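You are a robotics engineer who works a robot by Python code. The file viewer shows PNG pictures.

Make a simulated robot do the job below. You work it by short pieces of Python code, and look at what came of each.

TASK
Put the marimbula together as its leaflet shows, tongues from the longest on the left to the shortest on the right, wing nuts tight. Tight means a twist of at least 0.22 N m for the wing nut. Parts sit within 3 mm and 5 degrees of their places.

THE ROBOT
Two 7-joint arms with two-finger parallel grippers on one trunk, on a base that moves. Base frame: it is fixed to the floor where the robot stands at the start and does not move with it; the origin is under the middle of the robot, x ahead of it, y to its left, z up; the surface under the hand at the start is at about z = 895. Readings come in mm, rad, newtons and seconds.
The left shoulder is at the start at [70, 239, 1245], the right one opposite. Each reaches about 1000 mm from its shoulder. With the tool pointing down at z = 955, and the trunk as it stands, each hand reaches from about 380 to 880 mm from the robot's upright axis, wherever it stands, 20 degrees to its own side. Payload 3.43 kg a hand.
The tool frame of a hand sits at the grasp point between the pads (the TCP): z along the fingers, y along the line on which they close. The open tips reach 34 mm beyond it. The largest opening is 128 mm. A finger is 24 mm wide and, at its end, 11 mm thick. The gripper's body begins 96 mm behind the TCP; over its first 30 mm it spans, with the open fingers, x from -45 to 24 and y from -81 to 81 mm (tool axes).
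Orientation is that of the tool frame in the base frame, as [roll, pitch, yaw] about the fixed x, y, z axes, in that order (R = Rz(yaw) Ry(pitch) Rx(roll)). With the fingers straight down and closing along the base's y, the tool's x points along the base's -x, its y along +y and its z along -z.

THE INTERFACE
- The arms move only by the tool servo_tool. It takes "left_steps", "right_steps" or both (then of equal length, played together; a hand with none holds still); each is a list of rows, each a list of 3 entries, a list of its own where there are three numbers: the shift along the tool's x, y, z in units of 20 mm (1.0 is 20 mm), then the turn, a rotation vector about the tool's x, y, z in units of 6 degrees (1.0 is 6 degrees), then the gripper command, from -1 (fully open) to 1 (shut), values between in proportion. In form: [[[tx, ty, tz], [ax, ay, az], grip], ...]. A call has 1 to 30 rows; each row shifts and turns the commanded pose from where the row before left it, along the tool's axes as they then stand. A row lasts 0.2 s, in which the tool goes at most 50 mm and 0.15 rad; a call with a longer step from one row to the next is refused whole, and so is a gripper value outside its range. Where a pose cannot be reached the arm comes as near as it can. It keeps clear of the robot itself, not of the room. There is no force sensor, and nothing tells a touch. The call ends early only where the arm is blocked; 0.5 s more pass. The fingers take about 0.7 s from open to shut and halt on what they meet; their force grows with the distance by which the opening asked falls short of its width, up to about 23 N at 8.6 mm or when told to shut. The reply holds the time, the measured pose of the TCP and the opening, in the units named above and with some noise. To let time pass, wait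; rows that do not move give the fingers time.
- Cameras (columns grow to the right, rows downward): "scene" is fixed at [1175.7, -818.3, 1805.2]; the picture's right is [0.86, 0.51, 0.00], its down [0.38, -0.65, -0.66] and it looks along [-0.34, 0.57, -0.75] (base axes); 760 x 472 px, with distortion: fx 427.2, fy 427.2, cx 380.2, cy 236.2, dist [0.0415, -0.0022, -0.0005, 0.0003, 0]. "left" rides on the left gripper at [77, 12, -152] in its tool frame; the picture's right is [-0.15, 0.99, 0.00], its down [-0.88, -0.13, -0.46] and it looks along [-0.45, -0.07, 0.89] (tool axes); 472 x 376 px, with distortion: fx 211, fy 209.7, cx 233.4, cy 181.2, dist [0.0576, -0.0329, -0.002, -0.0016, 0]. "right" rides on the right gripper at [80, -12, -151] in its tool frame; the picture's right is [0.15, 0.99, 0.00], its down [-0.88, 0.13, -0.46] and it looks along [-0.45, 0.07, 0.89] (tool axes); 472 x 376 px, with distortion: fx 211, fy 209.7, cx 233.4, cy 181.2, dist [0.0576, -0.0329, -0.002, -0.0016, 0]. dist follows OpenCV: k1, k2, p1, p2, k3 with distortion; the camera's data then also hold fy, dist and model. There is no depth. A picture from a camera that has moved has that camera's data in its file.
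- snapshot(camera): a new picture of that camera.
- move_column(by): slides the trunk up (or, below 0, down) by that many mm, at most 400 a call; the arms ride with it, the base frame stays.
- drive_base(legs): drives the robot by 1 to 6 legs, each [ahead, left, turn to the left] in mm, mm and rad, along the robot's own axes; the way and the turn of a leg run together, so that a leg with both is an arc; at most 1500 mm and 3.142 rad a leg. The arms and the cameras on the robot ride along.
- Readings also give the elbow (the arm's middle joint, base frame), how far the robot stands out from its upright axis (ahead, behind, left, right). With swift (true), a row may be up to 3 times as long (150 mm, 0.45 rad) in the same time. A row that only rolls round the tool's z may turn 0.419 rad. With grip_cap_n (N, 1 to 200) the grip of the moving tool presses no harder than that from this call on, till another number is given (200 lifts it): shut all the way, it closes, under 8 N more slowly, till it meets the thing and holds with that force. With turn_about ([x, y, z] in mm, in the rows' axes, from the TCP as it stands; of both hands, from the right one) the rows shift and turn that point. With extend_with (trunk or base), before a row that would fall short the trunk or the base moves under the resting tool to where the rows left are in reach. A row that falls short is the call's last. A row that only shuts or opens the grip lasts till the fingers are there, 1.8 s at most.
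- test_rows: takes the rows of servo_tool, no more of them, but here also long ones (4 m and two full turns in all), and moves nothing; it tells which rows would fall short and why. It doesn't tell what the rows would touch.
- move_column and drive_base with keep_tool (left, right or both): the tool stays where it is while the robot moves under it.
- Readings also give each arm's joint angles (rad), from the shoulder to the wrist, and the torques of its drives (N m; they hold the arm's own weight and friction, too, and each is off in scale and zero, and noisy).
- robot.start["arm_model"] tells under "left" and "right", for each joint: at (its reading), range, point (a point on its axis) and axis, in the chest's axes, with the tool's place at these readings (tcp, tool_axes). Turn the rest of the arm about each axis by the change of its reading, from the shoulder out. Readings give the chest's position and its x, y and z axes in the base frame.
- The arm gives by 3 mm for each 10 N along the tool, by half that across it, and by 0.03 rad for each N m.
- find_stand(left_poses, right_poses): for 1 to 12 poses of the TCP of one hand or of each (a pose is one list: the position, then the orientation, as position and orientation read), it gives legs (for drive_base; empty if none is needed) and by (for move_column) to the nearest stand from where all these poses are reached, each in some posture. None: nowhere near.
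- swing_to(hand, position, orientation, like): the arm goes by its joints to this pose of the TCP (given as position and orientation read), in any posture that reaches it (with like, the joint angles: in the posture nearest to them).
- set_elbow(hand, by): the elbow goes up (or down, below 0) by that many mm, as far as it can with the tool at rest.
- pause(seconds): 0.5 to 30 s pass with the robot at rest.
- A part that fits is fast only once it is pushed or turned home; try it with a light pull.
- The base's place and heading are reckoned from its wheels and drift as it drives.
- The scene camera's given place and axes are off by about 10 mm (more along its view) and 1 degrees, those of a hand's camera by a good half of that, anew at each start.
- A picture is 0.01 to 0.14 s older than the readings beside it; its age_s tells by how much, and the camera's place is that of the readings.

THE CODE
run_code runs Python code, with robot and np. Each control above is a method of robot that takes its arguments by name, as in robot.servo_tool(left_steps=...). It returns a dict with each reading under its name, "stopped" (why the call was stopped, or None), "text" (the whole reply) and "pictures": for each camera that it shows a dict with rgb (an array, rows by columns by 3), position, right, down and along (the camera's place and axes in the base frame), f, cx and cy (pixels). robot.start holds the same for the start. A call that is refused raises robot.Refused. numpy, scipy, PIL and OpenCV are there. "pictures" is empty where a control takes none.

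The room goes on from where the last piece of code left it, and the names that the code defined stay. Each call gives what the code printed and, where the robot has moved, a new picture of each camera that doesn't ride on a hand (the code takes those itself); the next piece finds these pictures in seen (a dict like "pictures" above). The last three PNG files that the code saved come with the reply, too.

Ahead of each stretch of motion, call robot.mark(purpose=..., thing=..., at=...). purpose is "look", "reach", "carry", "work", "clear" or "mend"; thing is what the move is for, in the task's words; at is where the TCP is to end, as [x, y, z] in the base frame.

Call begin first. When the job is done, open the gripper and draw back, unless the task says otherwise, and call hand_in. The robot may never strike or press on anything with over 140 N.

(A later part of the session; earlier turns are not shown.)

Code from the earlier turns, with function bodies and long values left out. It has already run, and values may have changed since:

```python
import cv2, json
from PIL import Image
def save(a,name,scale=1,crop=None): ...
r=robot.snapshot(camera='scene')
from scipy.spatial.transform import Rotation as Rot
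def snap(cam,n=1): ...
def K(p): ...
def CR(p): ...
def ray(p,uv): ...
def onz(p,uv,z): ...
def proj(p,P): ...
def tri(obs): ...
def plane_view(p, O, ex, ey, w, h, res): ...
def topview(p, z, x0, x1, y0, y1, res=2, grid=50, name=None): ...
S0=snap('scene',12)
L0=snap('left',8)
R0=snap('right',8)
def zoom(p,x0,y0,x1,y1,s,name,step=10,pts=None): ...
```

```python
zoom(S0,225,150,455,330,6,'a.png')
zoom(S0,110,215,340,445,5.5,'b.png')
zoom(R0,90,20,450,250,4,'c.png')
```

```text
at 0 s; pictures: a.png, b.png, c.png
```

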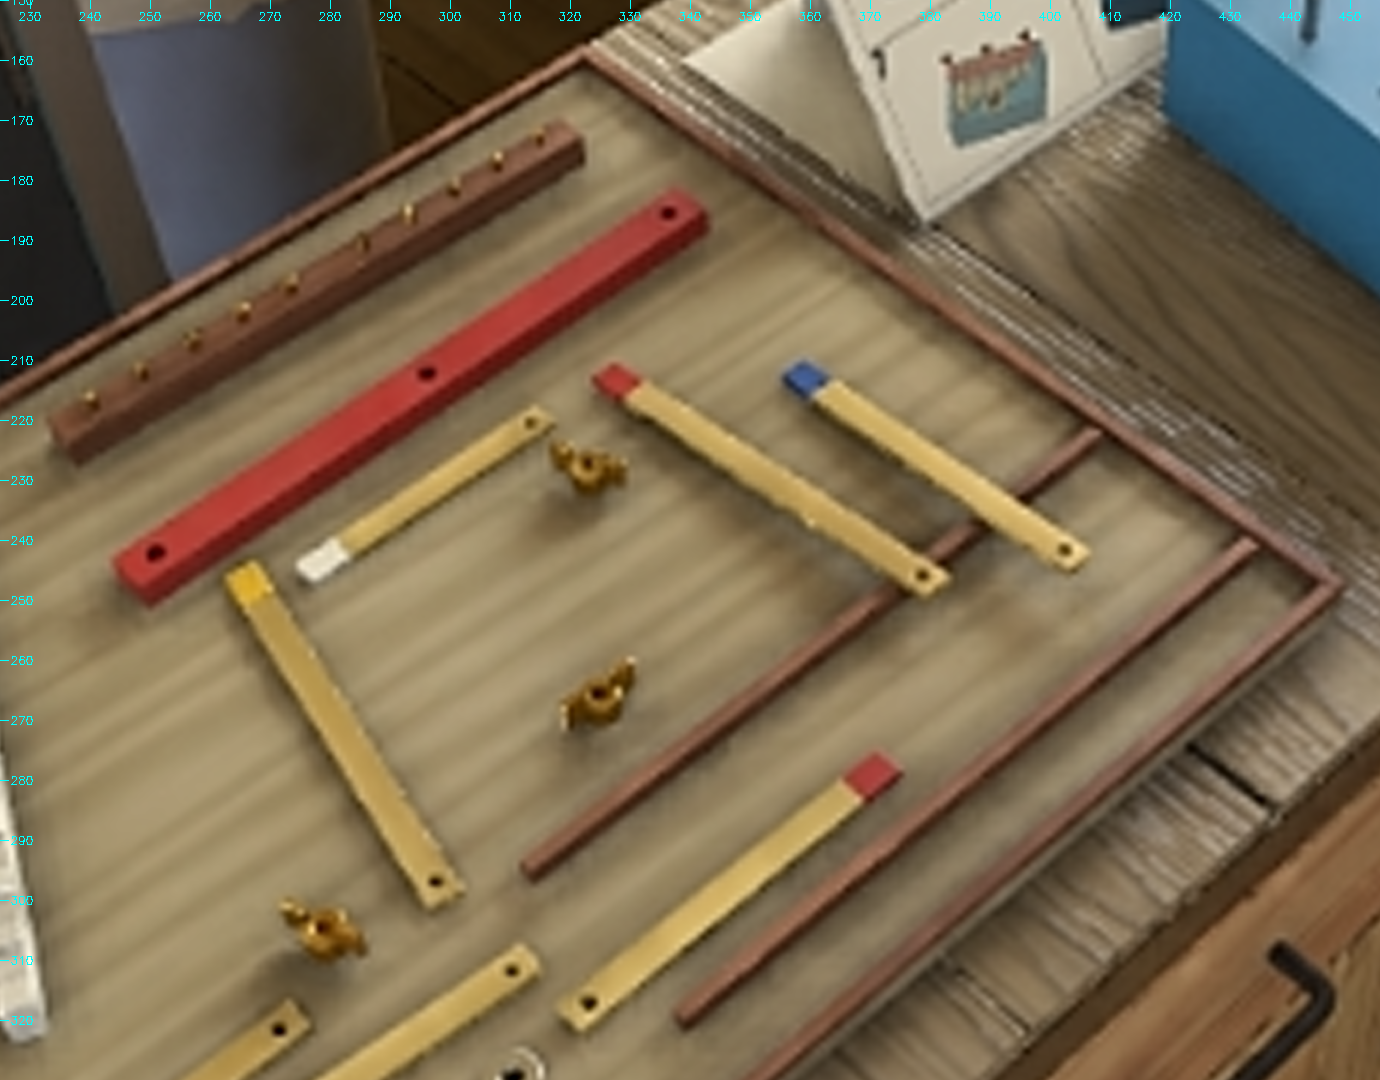

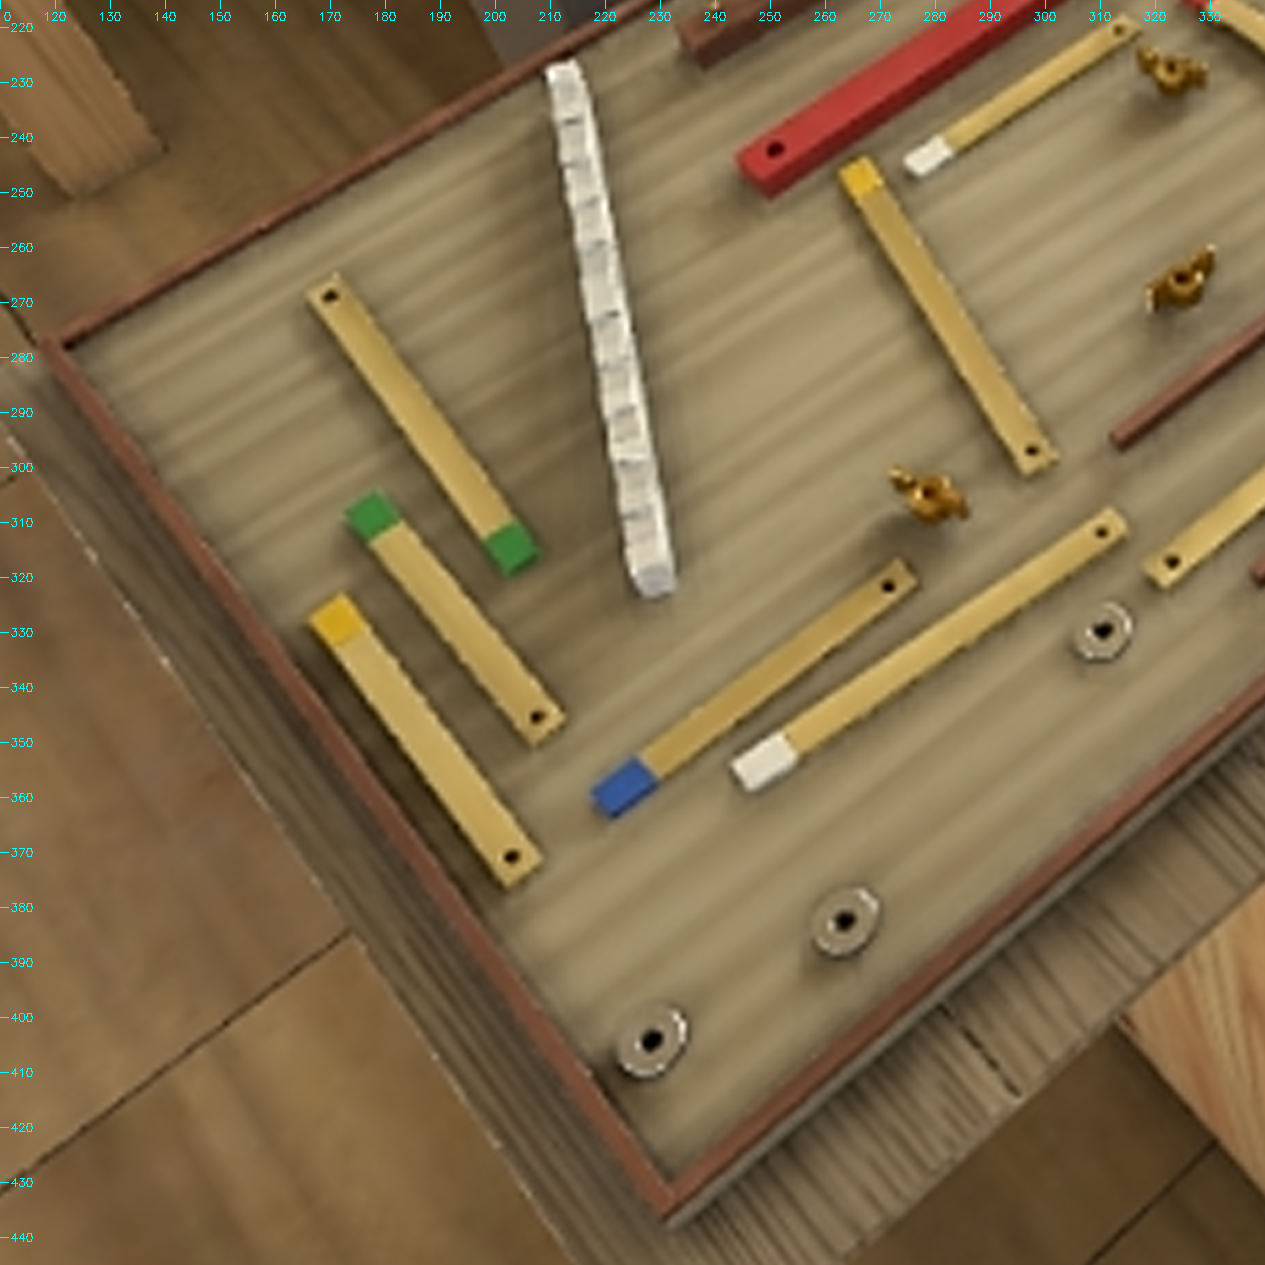

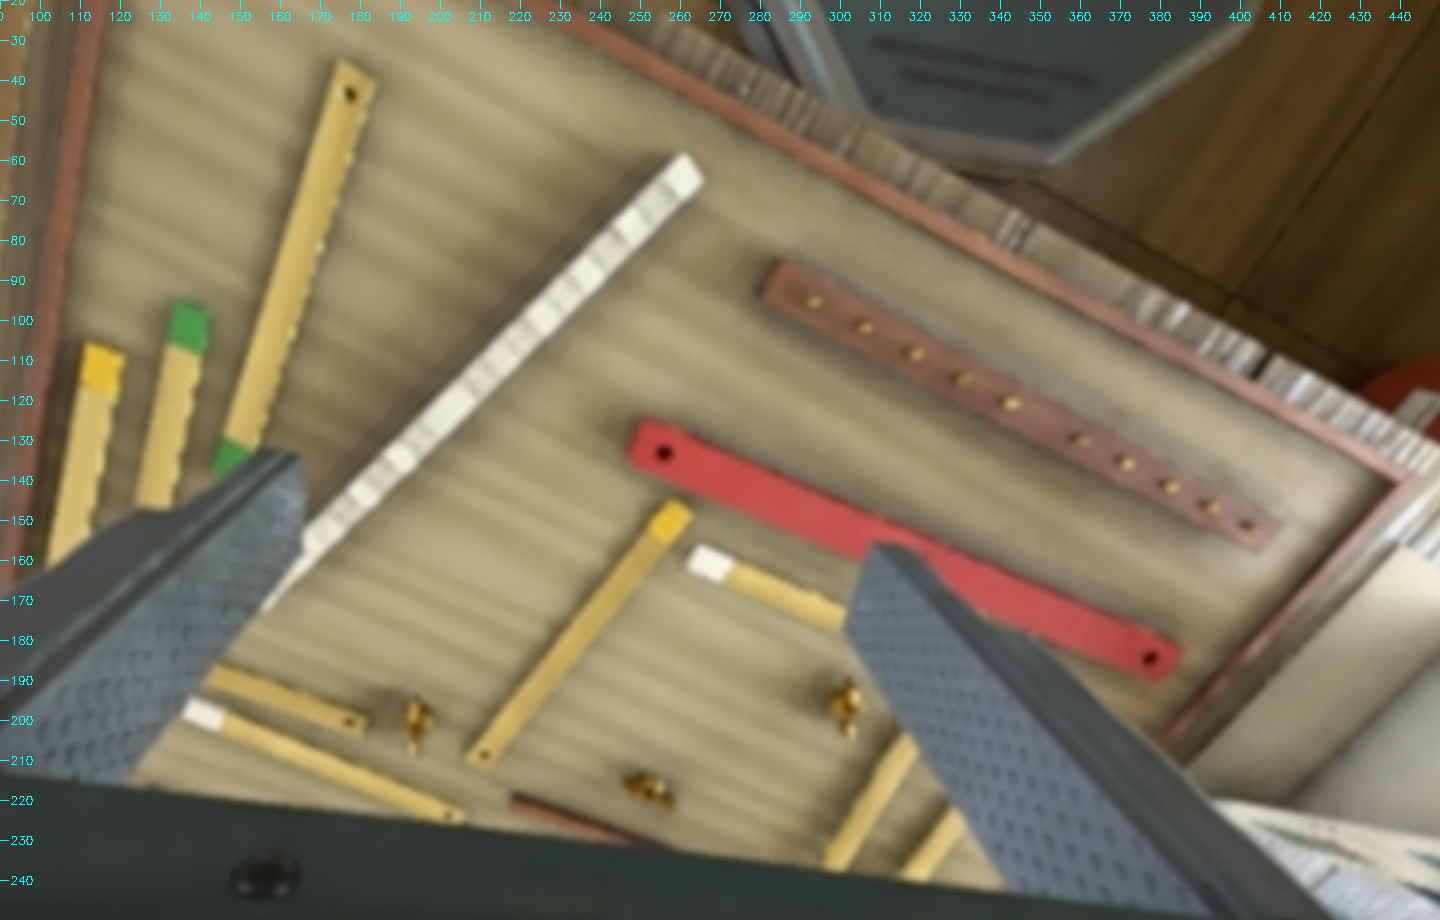

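```python
sa=lambda u,v:(225+u/6,150+v/6)
sb=lambda u,v:(110+u/5.5,215+v/5.5)
sc=lambda u,v:(410+u/8,95+v/8)
s2=lambda u,v:(335+(u+.5)/8-.5,35+(v+.5)/8-.5)
la=lambda u,v:(u/5,v/5)
lb=lambda u,v:(230+u/5,40+v/5)
ra=lambda u,v:(90+u/4,20+v/4)
pts={
'barH1':dict(S=sa(156,552),L=la(198,445),R=ra(664,453)),
'barH2':dict(S=sa(427,373),L=la(608,490)),
'barH3':dict(S=sa(668,213),L=la(1001,535),R=ra(1150,657)),
'Wshort_h':dict(S=sa(531,423),L=la(684,622)),
'Ylong_h':dict(S=sa(436,881),L=la(318,928),R=ra(484,755)),
'Bshort_h':dict(S=sa(279,1029),L=la(143,927),R=ra(349,721)),
'Wlong_h':dict(S=sa(512,971),L=la(337,1020),R=ra(448,815)),
'Rshort_h':dict(S=sa(589,1003),L=la(376,1075)),
'Rlong_h':dict(S=sa(922,575),L=la(829,1046)),
'Blong_h':dict(S=sa(1065,550),L=la(930,1115)),
'Glong_h':dict(S=sb(330,296),R=ra(350,93)),
'wash1':dict(S=sb(1103,631),L=la(294,1074)),
'wash2':dict(S=sb(845,921),L=la(17,1086)),
'nut1':dict(S=sa(587,463),L=la(684,731),R=ra(846,704)),
'nut2':dict(S=sa(599,693),L=la(530,918),R=ra(648,790)),
'nut3':dict(S=sa(323,927),L=la(198,907),R=ra(416,721)),
'pin1':dict(S=sa(91,399),L=la(186,170),R=ra(815,301)),
'pin10':dict(S=sa(540,137),L=la(963,291),R=ra(1249,525)),
'trayBR':dict(S=sa(586,52),L=la(1181,141),R=ra(1412,478)),
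'trayFR':dict(S=sa(1335,582),L=la(1074,1232)),
'stud1b':dict(S=sc(264,492),L=lb(405,874)),
'stud1t':dict(S=sc(279,376),L=lb(449,944)),
'stud3t':dict(S=sc(876,78),L=lb(1110,1094)),
'boxBR':dict(S=sc(742,88),L=lb(1169,895)),
'leafBL':dict(S=s2(357,1220),L=lb(68,537)),
'leafTL':dict(S=s2(45,470),L=lb(234,186)),
'leafbase':dict(S=sa(681,63),L=lb(137,60),R=ra(1400,546)),
'Ylong_tip':dict(S=sa(249,583),L=la(306,543),R=ra(670,521)),
'Wshort_tip':dict(S=sa(323,560),L=la(390,584),R=ra(709,564)),
'Rlong_tip':dict(S=sa(617,380),L=la(799,655)),
'Blong_tip':dict(S=sa(805,378),L=la(945,804)),
'Gshort_tip':dict(S=sb(373,514),R=ra(189,326)),
'Yshort_tip':dict(S=sb(335,620),R=ra(102,370)),
'Wlong_tip':dict(S=sb(764,762),R=ra(204,714)),
}
from scipy.optimize import least_squares
def pert(p,d):
    q=dict(p); Rm=Rot.from_rotvec(d[3:]).as_matrix()@CR(p)
    q['position']=np.asarray(p['position'])+d[:3]; q['right'],q['down'],q['along']=Rm.T
    return q
cams=dict(S=S0,L=L0,R=R0)
names=list(pts)
X0=np.array([tri([(cams[c],uv) for c,uv in pts[n].items()])[0] for n in names])
def res(x):
    cc={c:pert(cams[c],x[6*i:6*i+6]) for i,c in enumerate('SLR')}
    X=x[18:].reshape(-1,3); r=[]
    for n,P in zip(names,X):
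        for c,uv in pts[n].items(): r+=list((proj(cc[c],P)-uv)/0.4)
    r+=list(x[0:3]/10)+list(x[3:6]/0.012)+list(x[6:9]/4)+list(x[9:12]/0.007)+list(x[12:15]/4)+list(x[15:18]/0.007)
    return np.array(r)
so=least_squares(res,np.r_[np.zeros(18),X0.ravel()],loss='soft_l1',x_scale='jac')
np.set_printoptions(suppress=True,precision=3,linewidth=160)
print(so.x[:18].reshape(3,6), so.cost)
cc={c:pert(cams[c],so.x[6*i:6*i+6]) for i,c in enumerate('SLR')}
for n,P,P0 in zip(names,so.x[18:].reshape(-1,3),X0): print(n,P.round(1),P0.round(0),[np.round(proj(cc[c],P)-uv,1) for c,uv in pts[n].items()])
```

```text
[[-0.852 -1.156 -0.347 -0.017  0.007 -0.01 ]
 [-7.551  1.098  3.725 -0.     0.005 -0.007]
 [ 9.236 -0.897 -3.587 -0.    -0.006  0.003]] 14.138107664041444
barH1 [ 483.7 -350.9  917. ] [ 485. -346.  918.] [array([-0. , -0.1]), array([0. , 0.1]), array([-0. , -0.1])]
barH2 [ 522.1 -200.2  916.9] [ 531. -194.  931.] [array([-0., -0.]), array([0., 0.])]
barH3 [560.9 -49.1 917.5] [561. -45. 924.] [array([ 0.1, -0. ]), array([-0.,  0.]), array([ 0. , -0.1])]
Wshort_h [ 577.7 -194.9  905.7] [ 585. -188.  920.] [array([-0.1, -0. ]), array([0., 0.])]
Ylong_h [ 695.9 -424.9  905.8] [ 698. -419.  906.] [array([ 0.1, -0.1]), array([0. , 0.1]), array([-0.1, -0.1])]
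Bshort_h [ 683.3 -510.5  904.5] [ 686. -505.  904.] [array([0., 0.]), array([-0.1,  0.1]), array([ 0.1, -0.1])]
Wlong_h [ 748.4 -443.6  904.9] [ 751. -437.  905.] [array([ 0.1, -0.1]), array([-0. ,  0.1]), array([-0.1, -0.2])]
Rshort_h [ 783.9 -440.8  904.9] [ 790. -429.  914.] [array([ 0., -0.]), array([-0., -0.])]
Rlong_h [ 794.6 -193.7  918.5] [ 797. -185.  932.] [array([ 0.1, -0. ]), array([-0., -0.])]
Blong_h [ 844.5 -152.1  921.6] [ 845. -144.  935.] [array([-0.1,  0. ]), array([0.1, 0.1])]
Glong_h [ 351.7 -517.9  904.3] [ 343. -512.  897.] [array([ 0., -0.]), array([-0., -0.])]
wash1 [ 777.1 -482.7  904.7] [ 783. -471.  913.] [array([-0., -0.]), array([0., 0.])]
wash2 [ 763.1 -633.8  904.5] [ 772. -622.  911.] [array([-0.3, -0. ]), array([0.2, 0.2])]
nut1 [ 621.8 -209.   913. ] [ 622. -203.  917.] [array([0.1, 0.4]), array([-0.1, -0.4]), array([0.2, 0.5])]
nut2 [ 703.  -316.3  912.7] [ 704. -309.  914.] [array([0. , 0.1]), array([-0.1,  0. ]), array([ 0.1, -0. ])]
nut3 [ 673.2 -468.3  912.5] [ 675. -462.  912.] [array([-0. ,  0.1]), array([-0. , -0.3]), array([0. , 0.3])]
pin1 [ 401.3 -297.9  928.3] [ 403. -294.  929.] [array([ 0. , -0.5]), array([ 0.1, -0. ]), array([-0.3, -0. ])]
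pin10 [476.1 -41.8 926.2] [476. -38. 933.] [array([-0.2,  0.2]), array([ 0.1, -0.1]), array([0. , 0.2])]
trayBR [442.3  43.8 910. ] [443.  46. 917.] [array([-0.3, -0.2]), array([0.1, 0.1]), array([-0.1, -0. ])]
trayFR [953.7 -96.5 905. ] [953. -88. 920.] [array([-0.,  0.]), array([0., 0.])]
stud1b [817.5 156.2 985.2] [ 815.  155. 1004.] [array([ 0.3, -0.3]), array([-0.2, -0.2])]
stud1t [ 816.3  157.7 1035.8] [ 813.  157. 1053.] [array([-0.,  0.]), array([0., 0.])]
stud3t [ 943.8  443.3 1036.4] [ 938.  438. 1055.] [array([-0.1,  0.1]), array([0.1, 0. ])]
boxBR [881.7 494.2 985.5] [ 877.  485. 1007.] [array([-0. ,  0.1]), array([0., 0.])]
leafBL [666.8  28.  896.1] [670.  29. 918.] [array([-0.1,  0. ]), array([0.1, 0.1])]
leafTL [ 520.9   67.5 1154.5] [ 528.   62. 1175.] [array([-0.5,  0.1]), array([0.1, 0.1])]
leafbase [482.4  79.  892.5] [482.  80. 902.] [array([ 0.4, -0. ]), array([-0.1,  0. ]), array([ 0.1, -0.1])]
Ylong_tip [ 524.2 -337.9  904.3] [ 525. -333.  906.] [array([0.2, 0.1]), array([-0.1, -0.2]), array([0. , 0.1])]
Wshort_tip [ 545.2 -311.1  905.5] [ 546. -305.  907.] [array([ 0.1, -0. ]), array([-0.1,  0.1]), array([ 0. , -0.1])]
Rlong_tip [ 598.3 -150.7  905.8] [ 604. -145.  922.] [array([ 0.2, -0. ]), array([-0.1, -0.1])]
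Blong_tip [ 676.8 -104.9  905.5] [681. -99. 922.] [array([ 0., -0.]), array([-0., -0.])]
Gshort_tip [ 461.3 -593.7  904.6] [ 455. -589.  898.] [array([-0.3,  0.1]), array([0.2, 0.1])]
Yshort_tip [ 489.1 -638.   905.5] [ 483. -633.  899.] [array([ 0.2, -0. ]), array([-0.1, -0.1])]
Wlong_tip [ 691.5 -598.8  904.8] [ 688. -593.  899.] [array([-0.,  0.]), array([0., 0.])]
at 0 s; pictures: none, as the robot has not moved
```

```python
Sc=cc['S']; Lc=cc['L']; Rc=cc['R']
a=topview(Sc,0,-900,700,-900,1500,0.5,grid=200,name='a.png')
b=topview(Lc,0,-300,700,-900,1500,0.5,grid=200)
c=topview(Rc,0,-300,700,-900,1500,0.5,grid=200)
Image.fromarray(np.vstack([b,c])).save('b.png')
zoom(S0,130,0,400,240,4.5,'c.png')
```

```text
at 0 s; pictures: a.png, b.png, c.png
```

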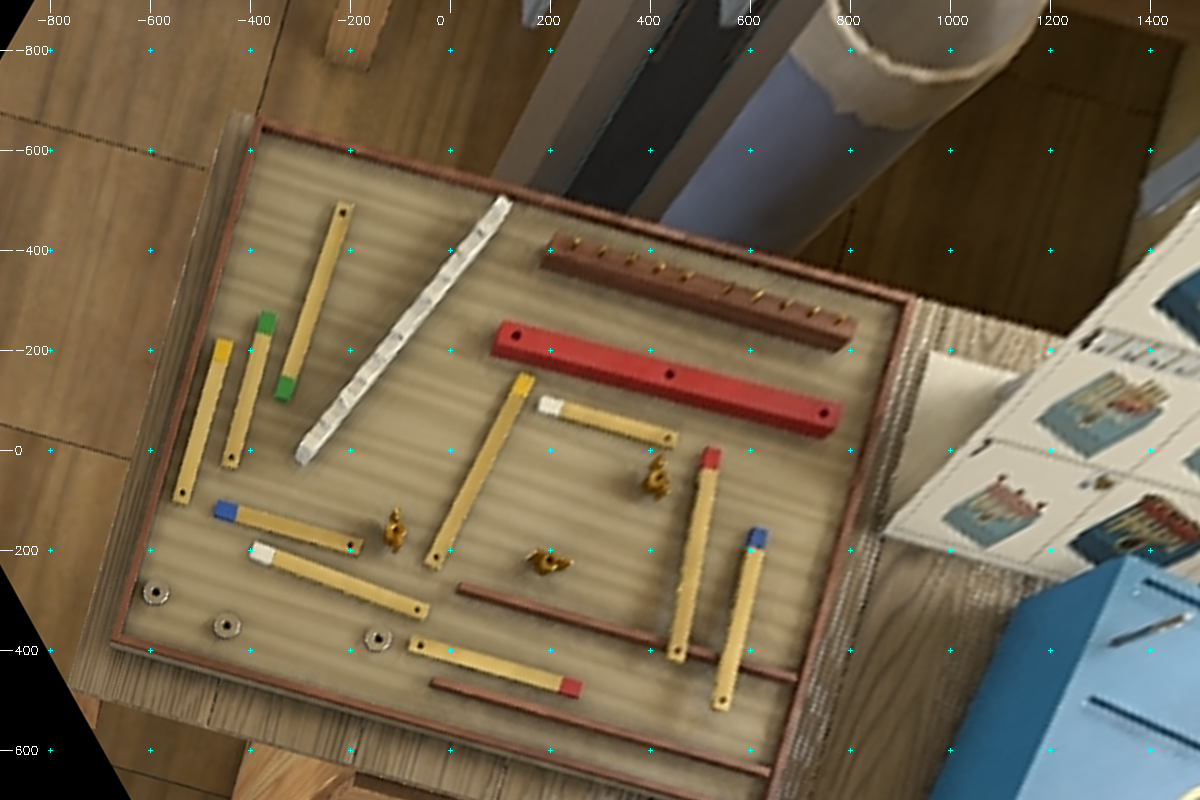

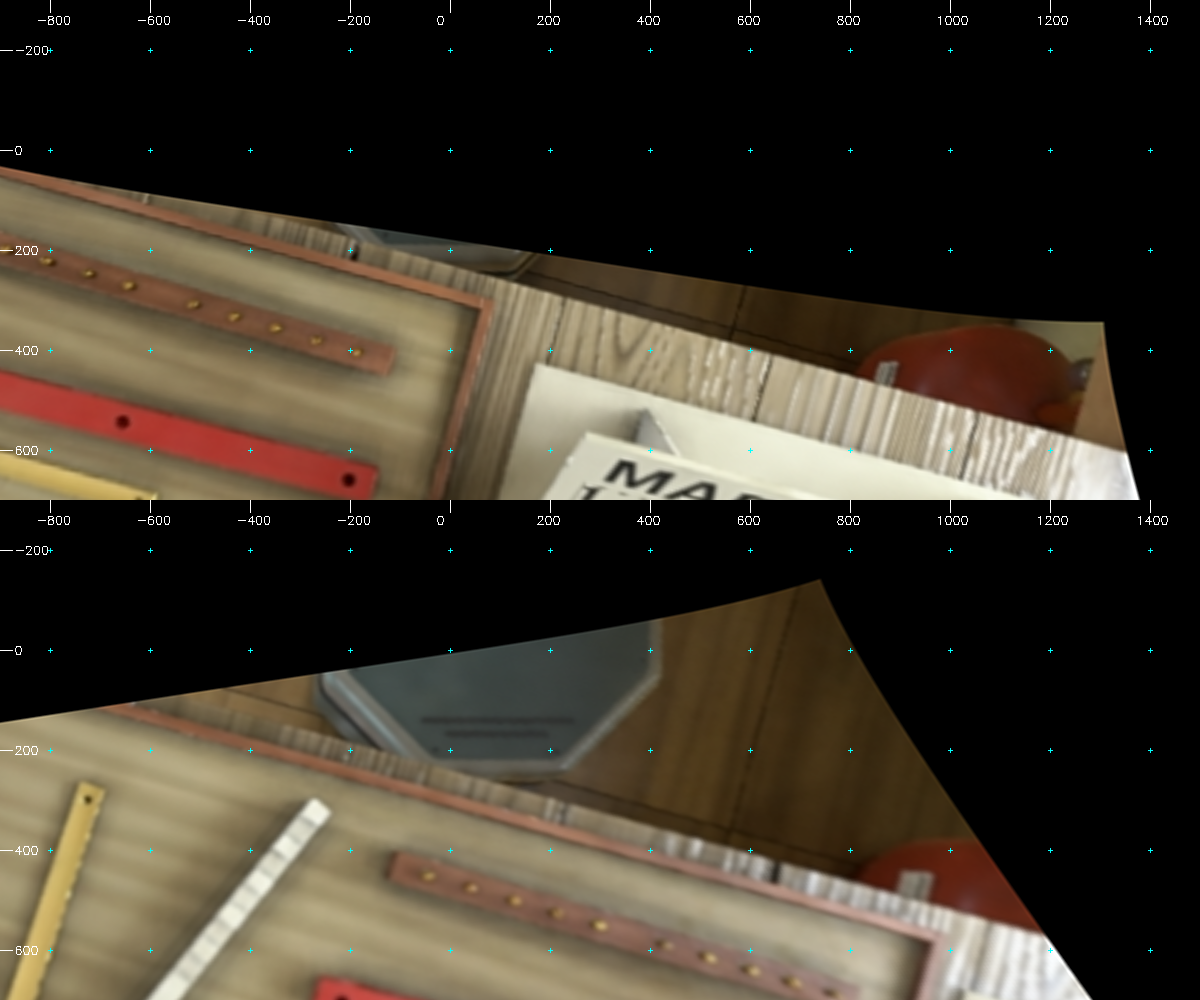

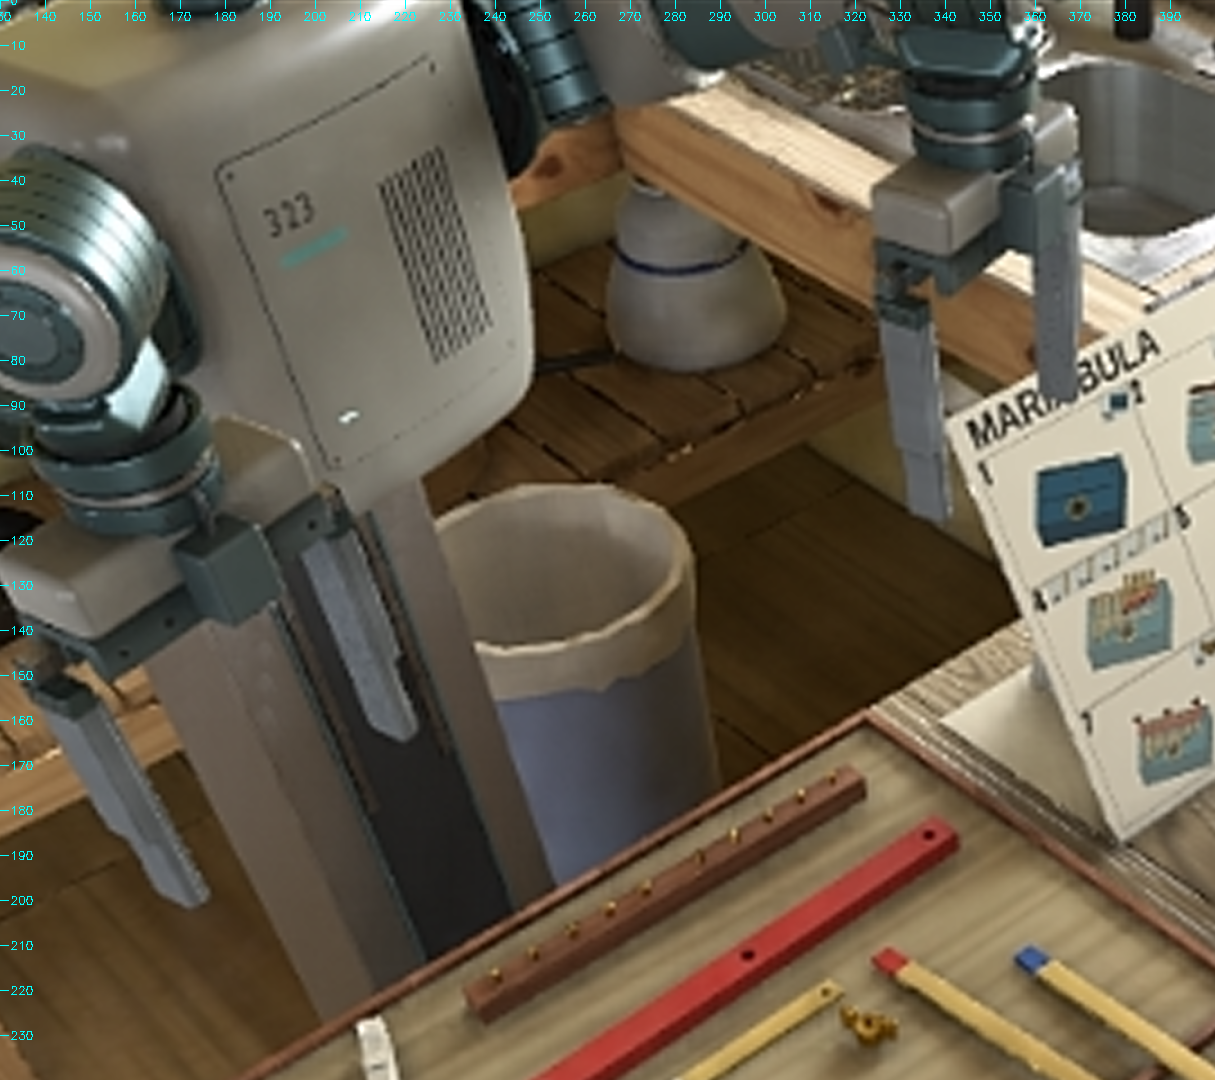

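```python
for n,uv in dict(BL=sc(88,408),FL=sc(540,765),FR=sc(1220,380),BR=sc(742,88),s1=sc(264,492),s2=sc(567,337),s3=sc(846,194),g1a=sc(157,402),g1b=sc(726,120),g1c=sc(767,143),g1d=sc(176,426),g2a=sc(360,561),g2b=sc(945,253),g2c=sc(977,271),g2d=sc(368,577),hole=sc(793,493)).items():
    print(n,onz(Sc,uv,985.3).round(1))
topview(Sc,985.3,700,1180,80,540,2.5,name='a.png')
topview(Sc,905,320,900,-730,-280,2.2,name='b.png')
topview(Lc,905,380,900,-520,0,2.4,name='c.png')
```

```text
BL [736.8 168.5 985.3]
FL [962.6  64.7 985.3]
FR [1108.3  389.3  985.3]
BR [881.6 495.  985.3]
s1 [817.2 154.6 985.3]
s2 [881.  298.1 985.3]
s3 [944.7 441.3 985.3]
g1a [758.4 184.6 985.3]
g1b [883.9 469.3 985.3]
g1c [904.5 461.1 985.3]
g1d [771.2 174.7 985.3]
g2a [864.6 135.1 985.3]
g2b [992.1 420.6 985.3]
g2c [1006.8  414.7  985.3]
g2d [870.8 128.2 985.3]
hole [989.5 247.8 985.3]
at 0 s; pictures: a.png, b.png, c.png
```

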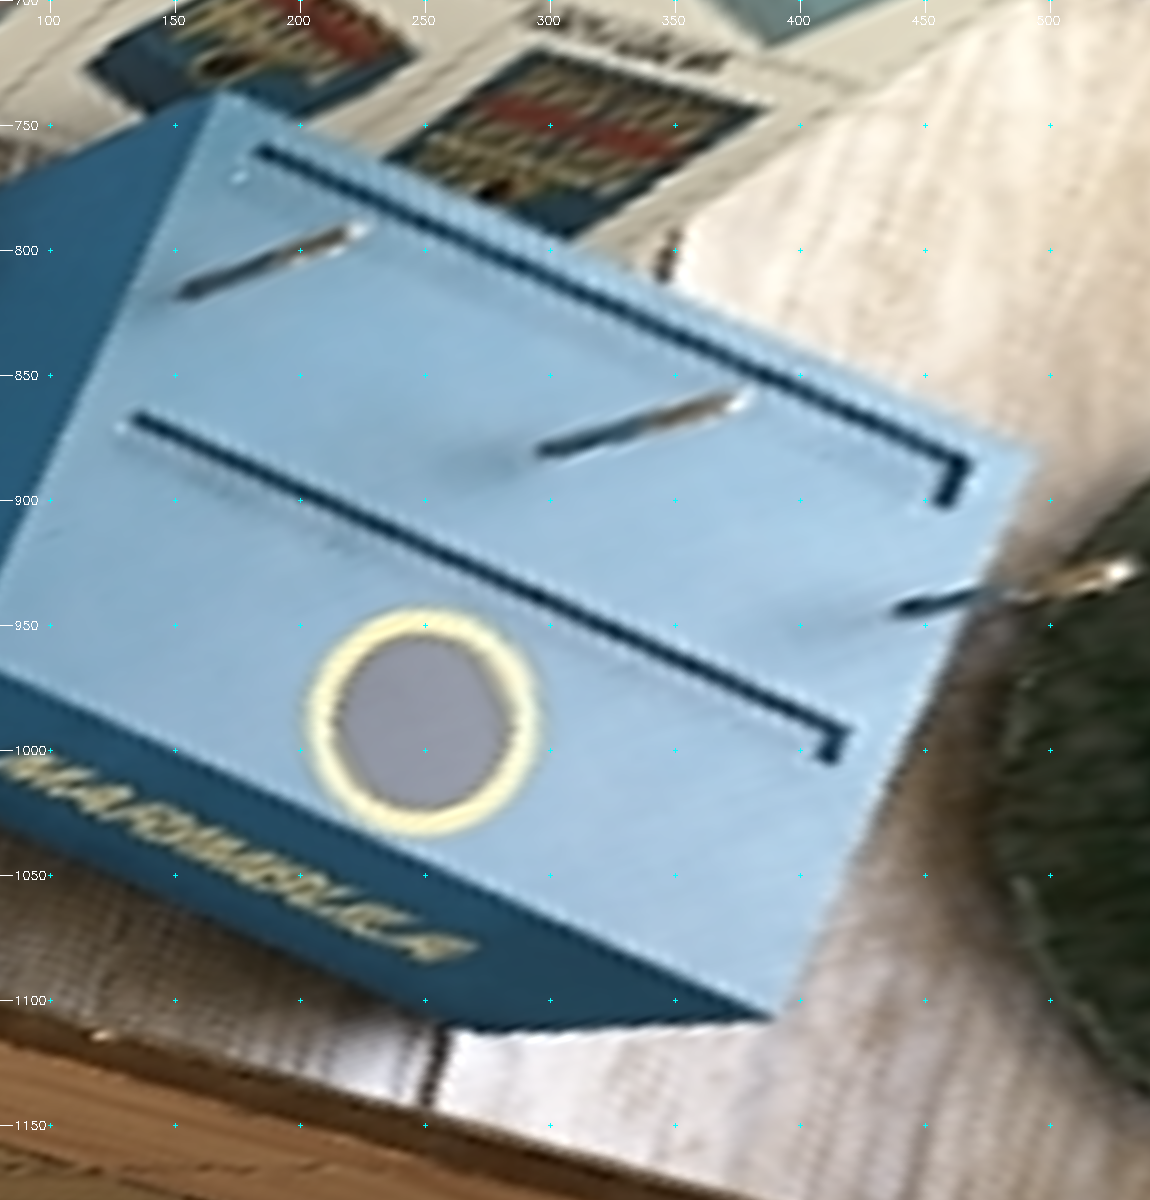

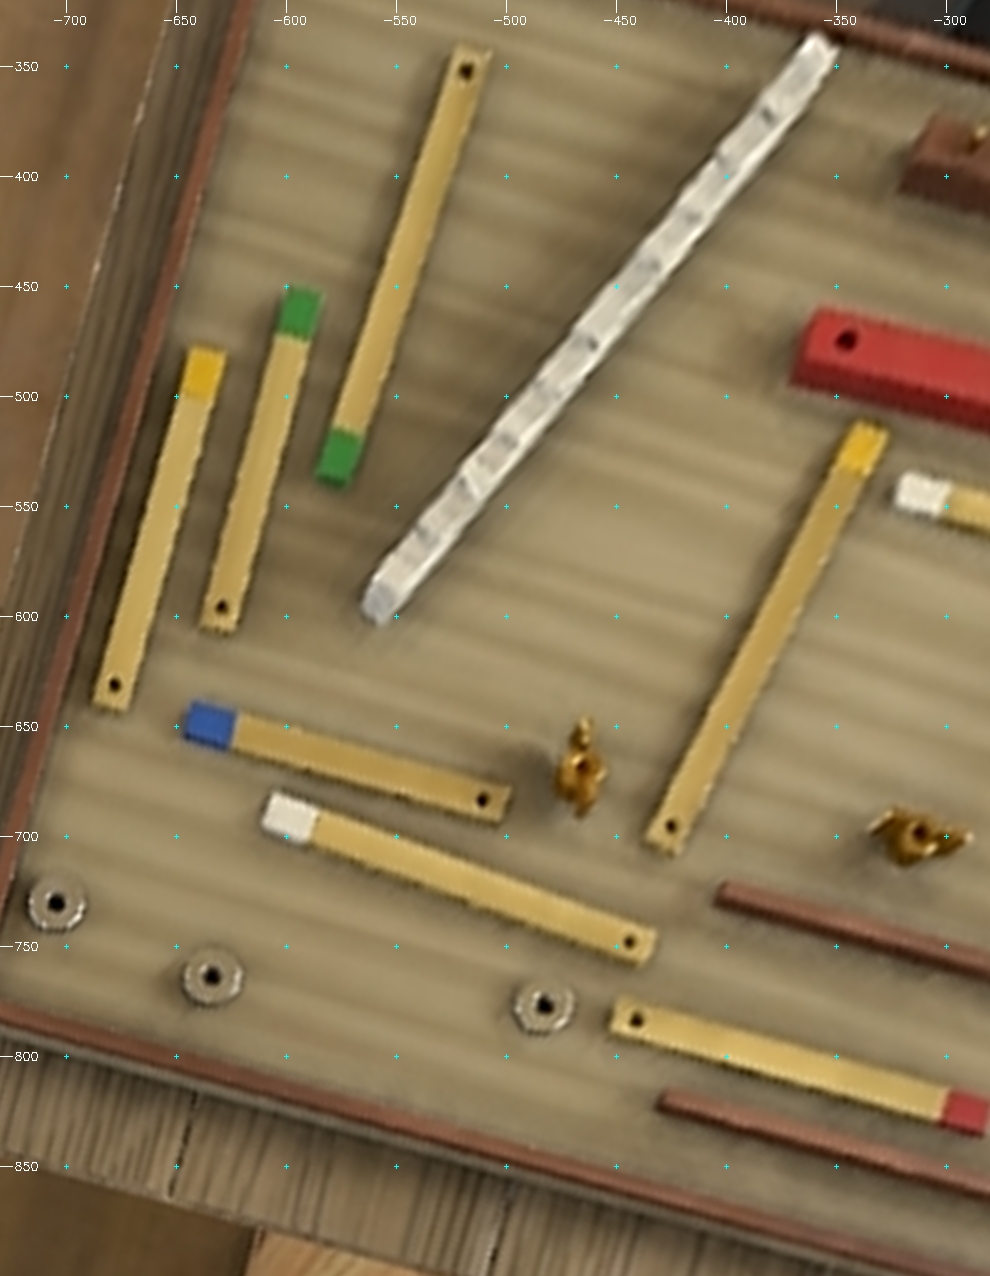

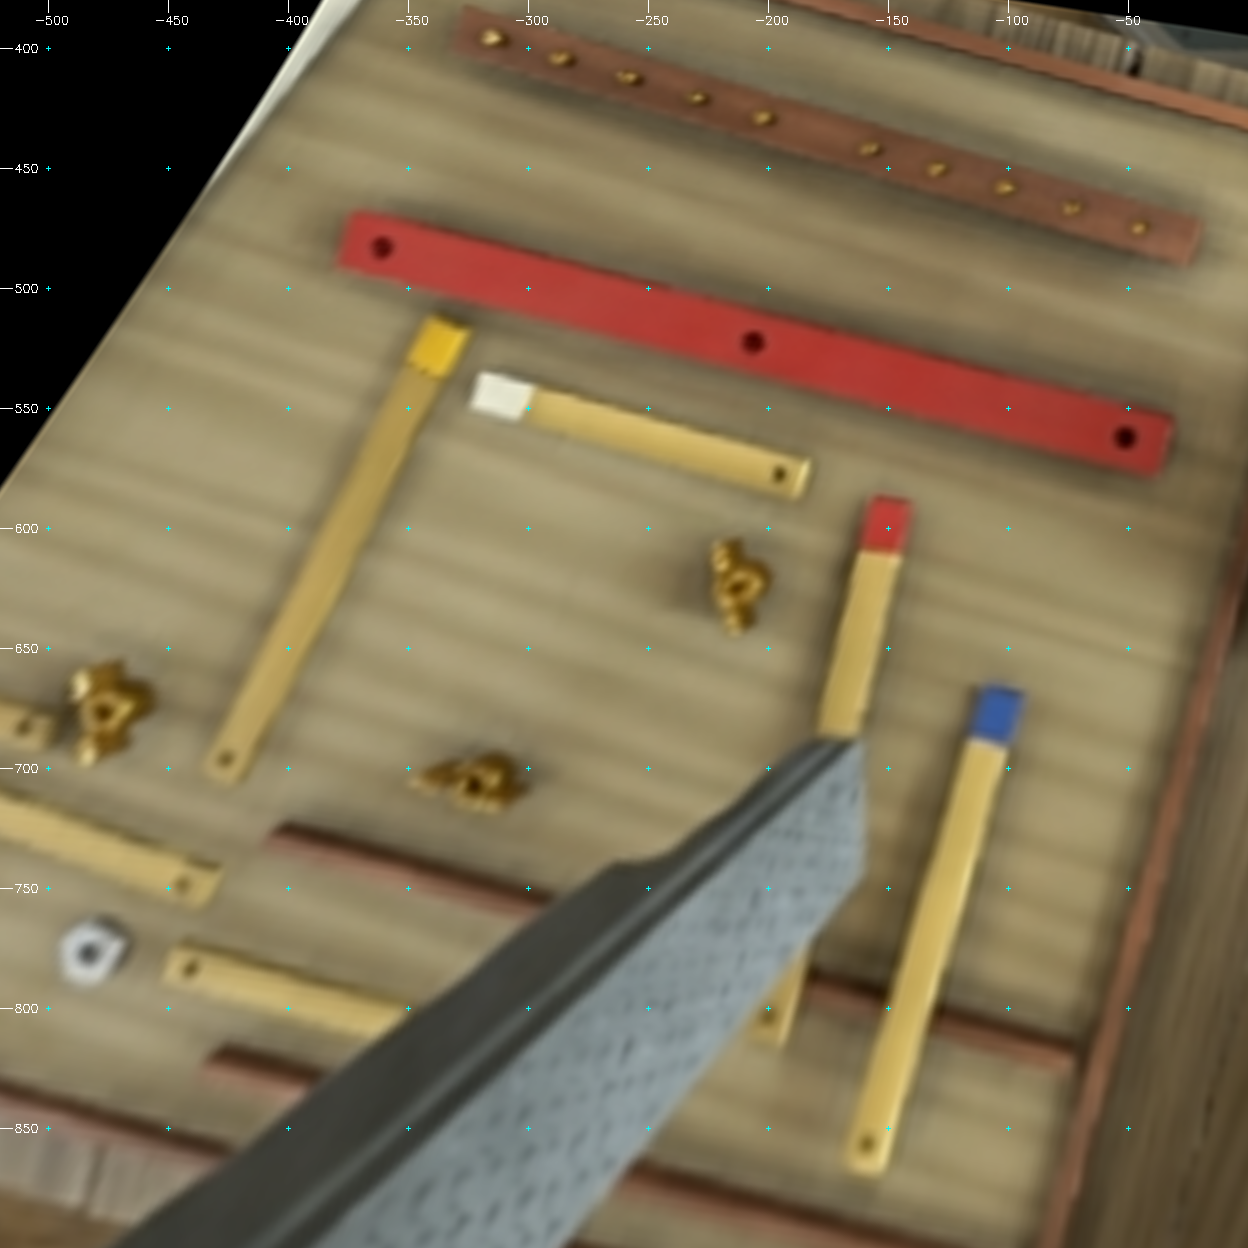

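```python
AM=robot.start['arm_model']
def fk(q,hand='left',full=False):
    m=AM[hand]; T=np.eye(4); P=[];A=[]
    for i in range(7):
        a=np.array(m['axis'][i]); a=a/np.linalg.norm(a); p=np.array(m['point'][i])
        P.append(T[:3,:3]@p+T[:3,3]); A.append(T[:3,:3]@a)
        Rm=Rot.from_rotvec(a*(q[i]-m['at'][i])).as_matrix()
        E=np.eye(4); E[:3,:3]=Rm; E[:3,3]=p-Rm@p; T=T@E
    pos=T[:3,:3]@np.array(m['tcp'])+T[:3,3]; Rt=T[:3,:3]@np.array(m['tool_axes']).T
    return (pos,Rt,np.array(P),np.array(A)) if full else (pos,Rt)
def jac(q,hand='left'):
    pos,Rt,P,A=fk(q,hand,True)
    return np.vstack([np.cross(A,pos-P).T,A.T])
def Rdown(phi):
    # tool pointing down, tool x toward azimuth phi (deg, base frame)
    c,s=np.cos(np.radians(phi)),np.sin(np.radians(phi))
    return np.array([[c,s,0],[s,-c,0],[0,0,-1.]]).T
def Rz(d): return Rot.from_euler('z',d,degrees=True).as_matrix()
RNG=np.array(AM['left']['range'])
def ik(pos,Rt,q0,chest,head,swiv=None):
    pc=Rz(-head)@(np.array(pos,float)-chest); Rc_=Rz(-head)@Rt
    def f(q):
        p,R_,P,A=fk(q,'left',True)
        r=[*(p-pc),*(300*Rot.from_matrix(R_@Rc_.T).as_rotvec()),*(0.3*(q-q0))]
        if swiv is not None:
            s=P[1];w=P[5];e=P[3];d=(w-s)/np.linalg.norm(w-s); up=np.array([0,0,1.])-d*d[2]; up/=np.linalg.norm(up); lf=np.cross(up,d)
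            r.append(30*(np.arctan2((e-s)@lf,(e-s)@up)-np.radians(swiv)))
        return np.array(r)
    s=least_squares(f,np.clip(q0,RNG[:,0]+1e-3,RNG[:,1]-1e-3),bounds=(RNG[:,0],RNG[:,1]))
    p,R_,P,A=fk(s.x,'left',True)
    return s.x,np.linalg.norm(s.fun[:6]),(Rz(head)@P.T).T+chest
q=np.array(robot.start['left_joint angles']); p,R_,P,A=fk(q,'left',True); print(p,P)
nn=np.array([0.964,-0.265,0]); tt=np.array([0.265,0.964,0]); 
eu=np.array([0.406,0.914,0]); ev=np.array([0.914,-0.406,0]); B0=np.array([881,298,0.])
bp=lambda u,v,z:B0+u*eu+v*ev+[0,0,z]
az=lambda a,b:np.degrees(np.arctan2(b[1]-a[1],b[0]-a[0]))
TG={'R1':((794.6,-193.7),(598.3,-150.7)),'Y2':((695.9,-424.9),(524.2,-337.9)),'G3':((351.7,-517.9),(528,-576)),'B4':((844.5,-152.1),(676.8,-104.9)),'W5':((748.4,-443.6),(691.5,-598.8)),'R6':((783.9,-440.8),(825,-292)),'Y7':((631,-678),(489.1,-638)),'G8':((596,-629.5),(461.3,-593.7)),'B9':((683.3,-510.5),(649,-634.5)),'W10':((577.7,-194.9),(545.2,-311.1))}
US=[-134,-106,-78,-50,-22,22,50,78,106,134]
def targets():
    T=[]
    for (k,(h,t)),u in zip(TG.items(),US):
        h=np.array(h);t=np.array(t);d=(t-h)/np.linalg.norm(t-h)
        T.append((k,[*(h+81*d),935],az(t,h))); T.append((k+' place',bp(u,28,1037),156))
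    T+= [('rail',[438.7,-170,940],-106),('rail pl',bp(0,-53,1025),-114),('comb',[470,-460,940],-38),('comb pl',bp(0,58,1025),-114),('bar',[522,-200,936],-104),('bar pl',bp(0,0,1045),-114)]
    T+=[('wA',[777,-483,935],180),('wB',[763,-634,935],180),('wC',[730,-704,935],180),('s1',bp(-156,0,1055),180),('s2',bp(0,0,1055),180),('s3',bp(156,0,1055),180)]
    return T
for head,nb,tb in [(-55,75,0),(-65,75,30)]:
    chest=nb*nn+tb*tt+[0,0,1265]
    sh=chest+Rz(head)@np.array([70,240,0]); print('head',head,'sh',sh@nn,sh@tt)
    for n,pos,ph in targets():
        d=np.array(pos)+[0,0,236]-sh; a=np.degrees(np.arctan2(d[1],d[0]))-head
        q0=np.array([1.8,np.radians(np.clip(a,-20,80)),0,.6,0,1.3,0])
        qq,e,P=ik(pos,Rdown(ph),q0,chest,head,swiv=0)
        print('%-10s R=%.0f az=%.0f ph=%.0f e=%.1f'%(n,np.linalg.norm(d),a,ph,e),qq.round(2),P[3].round(0))
```

```text
[586.265  19.917 -17.762] [[ 65.5   165.      0.4  ]
 [ 65.5   241.2     0.3  ]
 [183.928 275.419  36.484]
 [467.081 324.124 128.225]
 [524.992 234.031 162.935]
 [584.873  20.119 218.24 ]
 [585.225  20.065 163.239]]
head -55 sh 281.903838961304 140.16417727664862
R1         R=480 az=25 ph=-12 e=1.0 [ 2.1   0.01  2.57  1.97  1.2   0.52 -0.73] [ 546. -236. 1457.]
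R1 place   R=553 az=66 ph=156 e=0.0 [2.71 0.73 2.16 1.72 0.   0.6  2.54] [ 639.  125. 1532.]
Y2         R=556 az=0 ph=-27 e=46.7 [ 0.84 -0.4   0.63  1.56  2.33  2.01 -0.16] [ 367. -281. 1018.]
Y2 place   R=569 az=68 ph=156 e=0.0 [2.73 0.77 2.13 1.65 0.   0.64 2.5 ] [ 642.  140. 1524.]
G3         R=623 az=-24 ph=162 e=0.6 [ 1.96 -0.11 -2.57  1.41 -0.76  0.75 -1.56] [ 487. -301. 1400.]
G3 place   R=587 az=70 ph=156 e=0.0 [2.75 0.8  2.09 1.59 0.   0.68 2.46] [ 646.  154. 1514.]
B4         R=504 az=32 ph=-16 e=0.9 [ 2.13  0.2   2.57  1.89  0.97  0.47 -0.71] [ 603. -176. 1464.]
B4 place   R=605 az=72 ph=156 e=0.0 [2.76 0.84 2.06 1.51 0.   0.72 2.43] [ 649.  169. 1503.]
W5         R=717 az=0 ph=70 e=0.5 [ 1.75 -0.21  2.57  0.87  0.71  1.05  1.86] [ 490. -321. 1317.]
W5 place   R=624 az=74 ph=156 e=0.0 [2.77 0.89 2.03 1.43 0.   0.77 2.39] [ 653.  183. 1491.]
R6         R=659 az=15 ph=-105 e=1.1 [ 1.88  0.59 -2.57  1.23 -0.95  0.95 -0.58] [ 695. -100. 1351.]
R6 place   R=655 az=77 ph=156 e=0.0 [2.79 0.96 1.98 1.28 0.   0.86 2.34] [ 659.  205. 1469.]
Y7         R=763 az=-16 ph=-16 e=0.4 [ 1.48 -0.35  2.1   0.17  1.02  1.4   0.88] [ 445. -339. 1213.]
Y7 place   R=675 az=79 ph=156 e=0.0 [2.8  1.01 1.96 1.18 0.   0.92 2.31] [ 663.  218. 1451.]
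G8         R=707 az=-18 ph=-15 e=42.6 [ 1.41 -0.31  0.23  0.03  2.86  1.55  1.  ] [ 442. -342. 1234.]
G8 place   R=696 az=80 ph=156 e=0.0 [2.81 1.07 1.94 1.05 0.   0.99 2.29] [ 667.  232. 1431.]
B9         R=745 az=-6 ph=75 e=0.8 [ 1.66 -0.26  2.57  0.6   0.66  1.17  2.17] [ 471. -332. 1278.]
B9 place   R=717 az=82 ph=156 e=0.0 [2.81 1.13 1.93 0.91 0.   1.07 2.26] [ 671.  245. 1406.]
W10        R=425 az=2 ph=74 e=106.5 [ 0.38 -0.4   0.36  2.1   2.48  2.01  1.6 ] [ 281. -171.  907.]
W10 place  R=739 az=83 ph=156 e=0.0 [2.79 1.22 1.94 0.73 0.   1.17 2.24] [ 675.  259. 1374.]
rail       R=279 az=-6 ph=-106 e=22.0 [ 2.03  0.53 -2.57  2.51 -1.91  0.82  1.  ] [ 674. -108. 1409.]
rail pl    R=584 az=81 ph=-114 e=0.0 [-0.2   2.27 -1.32  1.6  -0.    0.65 -2.44] [ 626.  219. 1509.]
comb       R=552 az=-18 ph=-38 e=89.5 [ 0.53 -0.4   0.    1.67  2.71  2.01  0.25] [ 300. -218.  942.]
comb pl    R=661 az=74 ph=-114 e=0.0 [-0.45  2.17 -1.05  1.25 -0.    0.86 -2.31] [ 672.  187. 1456.]
bar        R=349 az=4 ph=-104 e=2.0 [ 2.05  0.73 -2.57  2.38 -1.81  0.88  0.7 ] [ 707.  -28. 1394.]
bar pl     R=620 az=78 ph=-114 e=0.0 [-0.29  2.26 -1.21  1.45 -0.    0.77 -2.38] [ 641.  201. 1499.]
wA         R=723 az=6 ph=180 e=0.7 [ 1.74  0.3  -2.57  0.82 -0.72  1.08 -1.98] [ 635. -210. 1308.]
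wB         R=835 az=-2 ph=180 e=56.8 [ 1.52  0.02 -2.57  0.2  -0.6   1.24 -2.08] [ 543. -291. 1219.]
wC         R=878 az=-6 ph=180 e=90.8 [ 1.52 -0.06 -2.57  0.2  -0.61  1.18 -2.01] [ 515. -308. 1219.]
s1         R=518 az=66 ph=180 e=0.0 [2.77 0.66 2.13 1.85 0.   0.56 2.96] [ 615.  119. 1560.]
s2         R=620 az=78 ph=180 e=0.0 [2.86 0.87 1.92 1.45 0.   0.79 2.75] [ 638.  199. 1505.]
s3         R=741 az=86 ph=180 e=0.0 [2.93 1.21 1.79 0.72 0.   1.2  2.61] [ 664.  275. 1381.]
head -65 sh 303.0992129138831 132.08568557791597
R1         R=458 az=35 ph=-12 e=1.1 [ 2.19  0.25  2.57  2.05  1.14  0.37 -0.73] [ 585. -215. 1481.]
R1 place   R=538 az=78 ph=156 e=0.0 [2.91 0.77 1.89 1.78 0.   0.56 2.51] [ 649.  121. 1540.]
Y2         R=535 az=9 ph=-27 e=20.3 [ 0.95 -0.4   0.89  1.71  2.13  2.01 -0.32] [ 340. -318. 1047.]
Y2 place   R=555 az=80 ph=156 e=0.0 [2.94 0.81 1.84 1.71 0.   0.6  2.47] [ 653.  135. 1532.]
G3         R=606 az=-15 ph=162 e=0.6 [ 1.95  0.08 -2.57  1.48 -0.88  0.76 -1.44] [ 514. -310. 1401.]
G3 place   R=573 az=82 ph=156 e=0.0 [2.97 0.84 1.79 1.65 0.01 0.64 2.42] [ 657.  149. 1523.]
B4         R=483 az=43 ph=-16 e=0.8 [ 2.28  0.47  2.57  1.96  0.63  0.29 -0.46] [ 645. -132. 1487.]
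B4 place   R=592 az=84 ph=156 e=0.1 [2.97 0.87 1.74 1.57 0.06 0.69 2.35] [ 663.  155. 1512.]
W5         R=696 az=10 ph=70 e=0.3 [ 1.81 -0.08  2.57  1.02  0.72  0.97  1.82] [ 492. -338. 1341.]
W5 place   R=611 az=86 ph=156 e=0.2 [2.97 0.91 1.69 1.49 0.11 0.74 2.28] [ 669.  162. 1500.]
R6         R=637 az=24 ph=-105 e=1.7 [ 1.93  0.82 -2.57  1.34 -1.09  0.97 -0.46] [ 723.  -90. 1349.]
R6 place   R=643 az=89 ph=156 e=0.4 [2.97 0.97 1.62 1.34 0.18 0.83 2.19] [ 680.  174. 1476.]
Y7         R=744 az=-7 ph=-16 e=0.9 [ 1.66 -0.28  2.57  0.61  0.66  1.17  0.78] [ 413. -369. 1279.]
Y7 place   R=664 az=90 ph=156 e=0.5 [2.97 1.02 1.57 1.24 0.22 0.89 2.14] [ 687.  183. 1459.]
G8         R=689 az=-9 ph=-15 e=10.0 [ 1.8  -0.4   2.57  1.    0.8   1.03  0.62] [ 358. -372. 1330.]
G8 place   R=686 az=92 ph=156 e=0.7 [2.97 1.07 1.51 1.12 0.27 0.97 2.1 ] [ 694.  192. 1438.]
B9         R=724 az=3 ph=75 e=0.4 [ 1.74 -0.15  2.57  0.82  0.69  1.07  2.1 ] [ 463. -353. 1310.]
B9 place   R=707 az=93 ph=156 e=1.0 [2.97 1.14 1.45 0.99 0.33 1.05 2.06] [ 700.  202. 1414.]
W10        R=404 az=11 ph=74 e=91.6 [ 1.05 -0.4   1.23  2.05  1.93  2.01  0.92] [ 352. -332. 1074.]
W10 place  R=730 az=95 ph=156 e=1.8 [2.97 1.21 1.36 0.83 0.4  1.14 2.03] [ 706.  214. 1384.]
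rail       R=260 az=2 ph=-106 e=37.6 [ 2.01  0.7  -2.57  2.51 -1.87  0.89  1.  ] [ 700. -125. 1384.]
rail pl    R=574 az=93 ph=-114 e=0.0 [ 0.06  2.27 -1.65  1.64 -0.    0.62 -2.48] [ 635.  215. 1515.]
comb       R=534 az=-9 ph=-38 e=84.9 [ 0.58 -0.4   0.23  1.71  2.57  2.01  0.15] [ 285. -239.  952.]
comb pl    R=648 az=86 ph=-114 e=0.0 [-0.14  2.14 -1.41  1.32 -0.    0.82 -2.34] [ 682.  182. 1467.]
bar        R=328 az=13 ph=-104 e=2.5 [ 2.05  0.95 -2.57  2.45 -1.86  0.99  0.76] [ 737.  -29. 1364.]
bar pl     R=608 az=89 ph=-114 e=0.0 [-0.03  2.25 -1.54  1.5  -0.    0.74 -2.41] [ 651.  196. 1507.]
wA         R=701 az=15 ph=180 e=1.1 [ 1.8   0.52 -2.57  0.98 -0.82  1.03 -1.87] [ 666. -205. 1325.]
wB         R=814 az=8 ph=180 e=39.9 [ 1.52  0.18 -2.57  0.2  -0.59  1.28 -2.07] [ 558. -307. 1219.]
wC         R=857 az=3 ph=180 e=74.4 [ 1.52  0.1  -2.57  0.2  -0.6   1.21 -2.  ] [ 530. -324. 1219.]
s1         R=503 az=77 ph=180 e=0.0 [2.94 0.69 1.87 1.9  0.   0.52 2.93] [ 626.  115. 1567.]
s2         R=608 az=89 ph=180 e=0.4 [2.97 0.88 1.59 1.5  0.22 0.77 2.56] [ 662.  161. 1510.]
s3         R=732 az=98 ph=180 e=3.1 [2.97 1.21 1.21 0.83 0.54 1.2  2.35] [ 704.  218. 1386.]
at 0 s; pictures: none, as the robot has not moved
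```

```python
def pose_of(r,hand):
    return np.array(r[hand+'_position'],float),Rot.from_euler('xyz',r[hand+'_orientation']).as_matrix()
pR,RR=pose_of(robot.start,'right')
print((R0['position']-pR)@RR, (RR.T@CR(R0)).T)
tips=np.array([[sx*12,sy*y,z] for sx in(-1,1) for sy in(-1,1) for y,z in((64,34),(75,34),(64,0))])
uv=proj(R0,tips@RR.T+pR)
a=zoom(R0,115,120,185,200,9,None,pts=uv); b=zoom(R0,285,140,355,220,9,None,pts=uv)
Image.fromarray(np.hstack([a,b])).save('a.png')
for uv,z in [((270,24),900),((325,55),900),((375,78),900),((450,88),900),((490,72),900),((555,100),900),((512,95),900),((600,105),900)]:
    P=onz(Sc,uv,z); print(uv,P.round(0),round(P@nn),round(P@tt))
zoom(S0,490,0,640,135,7,'b.png')
```

```text
[  79.967  -10.684 -150.126] [[ 0.145  0.989 -0.001]
 [-0.881  0.128 -0.455]
 [-0.45   0.067  0.891]]
(270, 24) [-370.  766.  900.] -560 640
(325, 55) [ 38. 642. 900.] -134 629
(375, 78) [328. 581. 900.] 162 647
(450, 88) [627. 655. 900.] 431 798
(490, 72) [721. 844. 900.] 472 1004
(555, 100) [1008.  760.  900.] 771 1000
(512, 95) [856. 720. 900.] 635 921
(600, 105) [1161.  801.  900.] 906 1080
at 0 s; pictures: a.png, b.png
```

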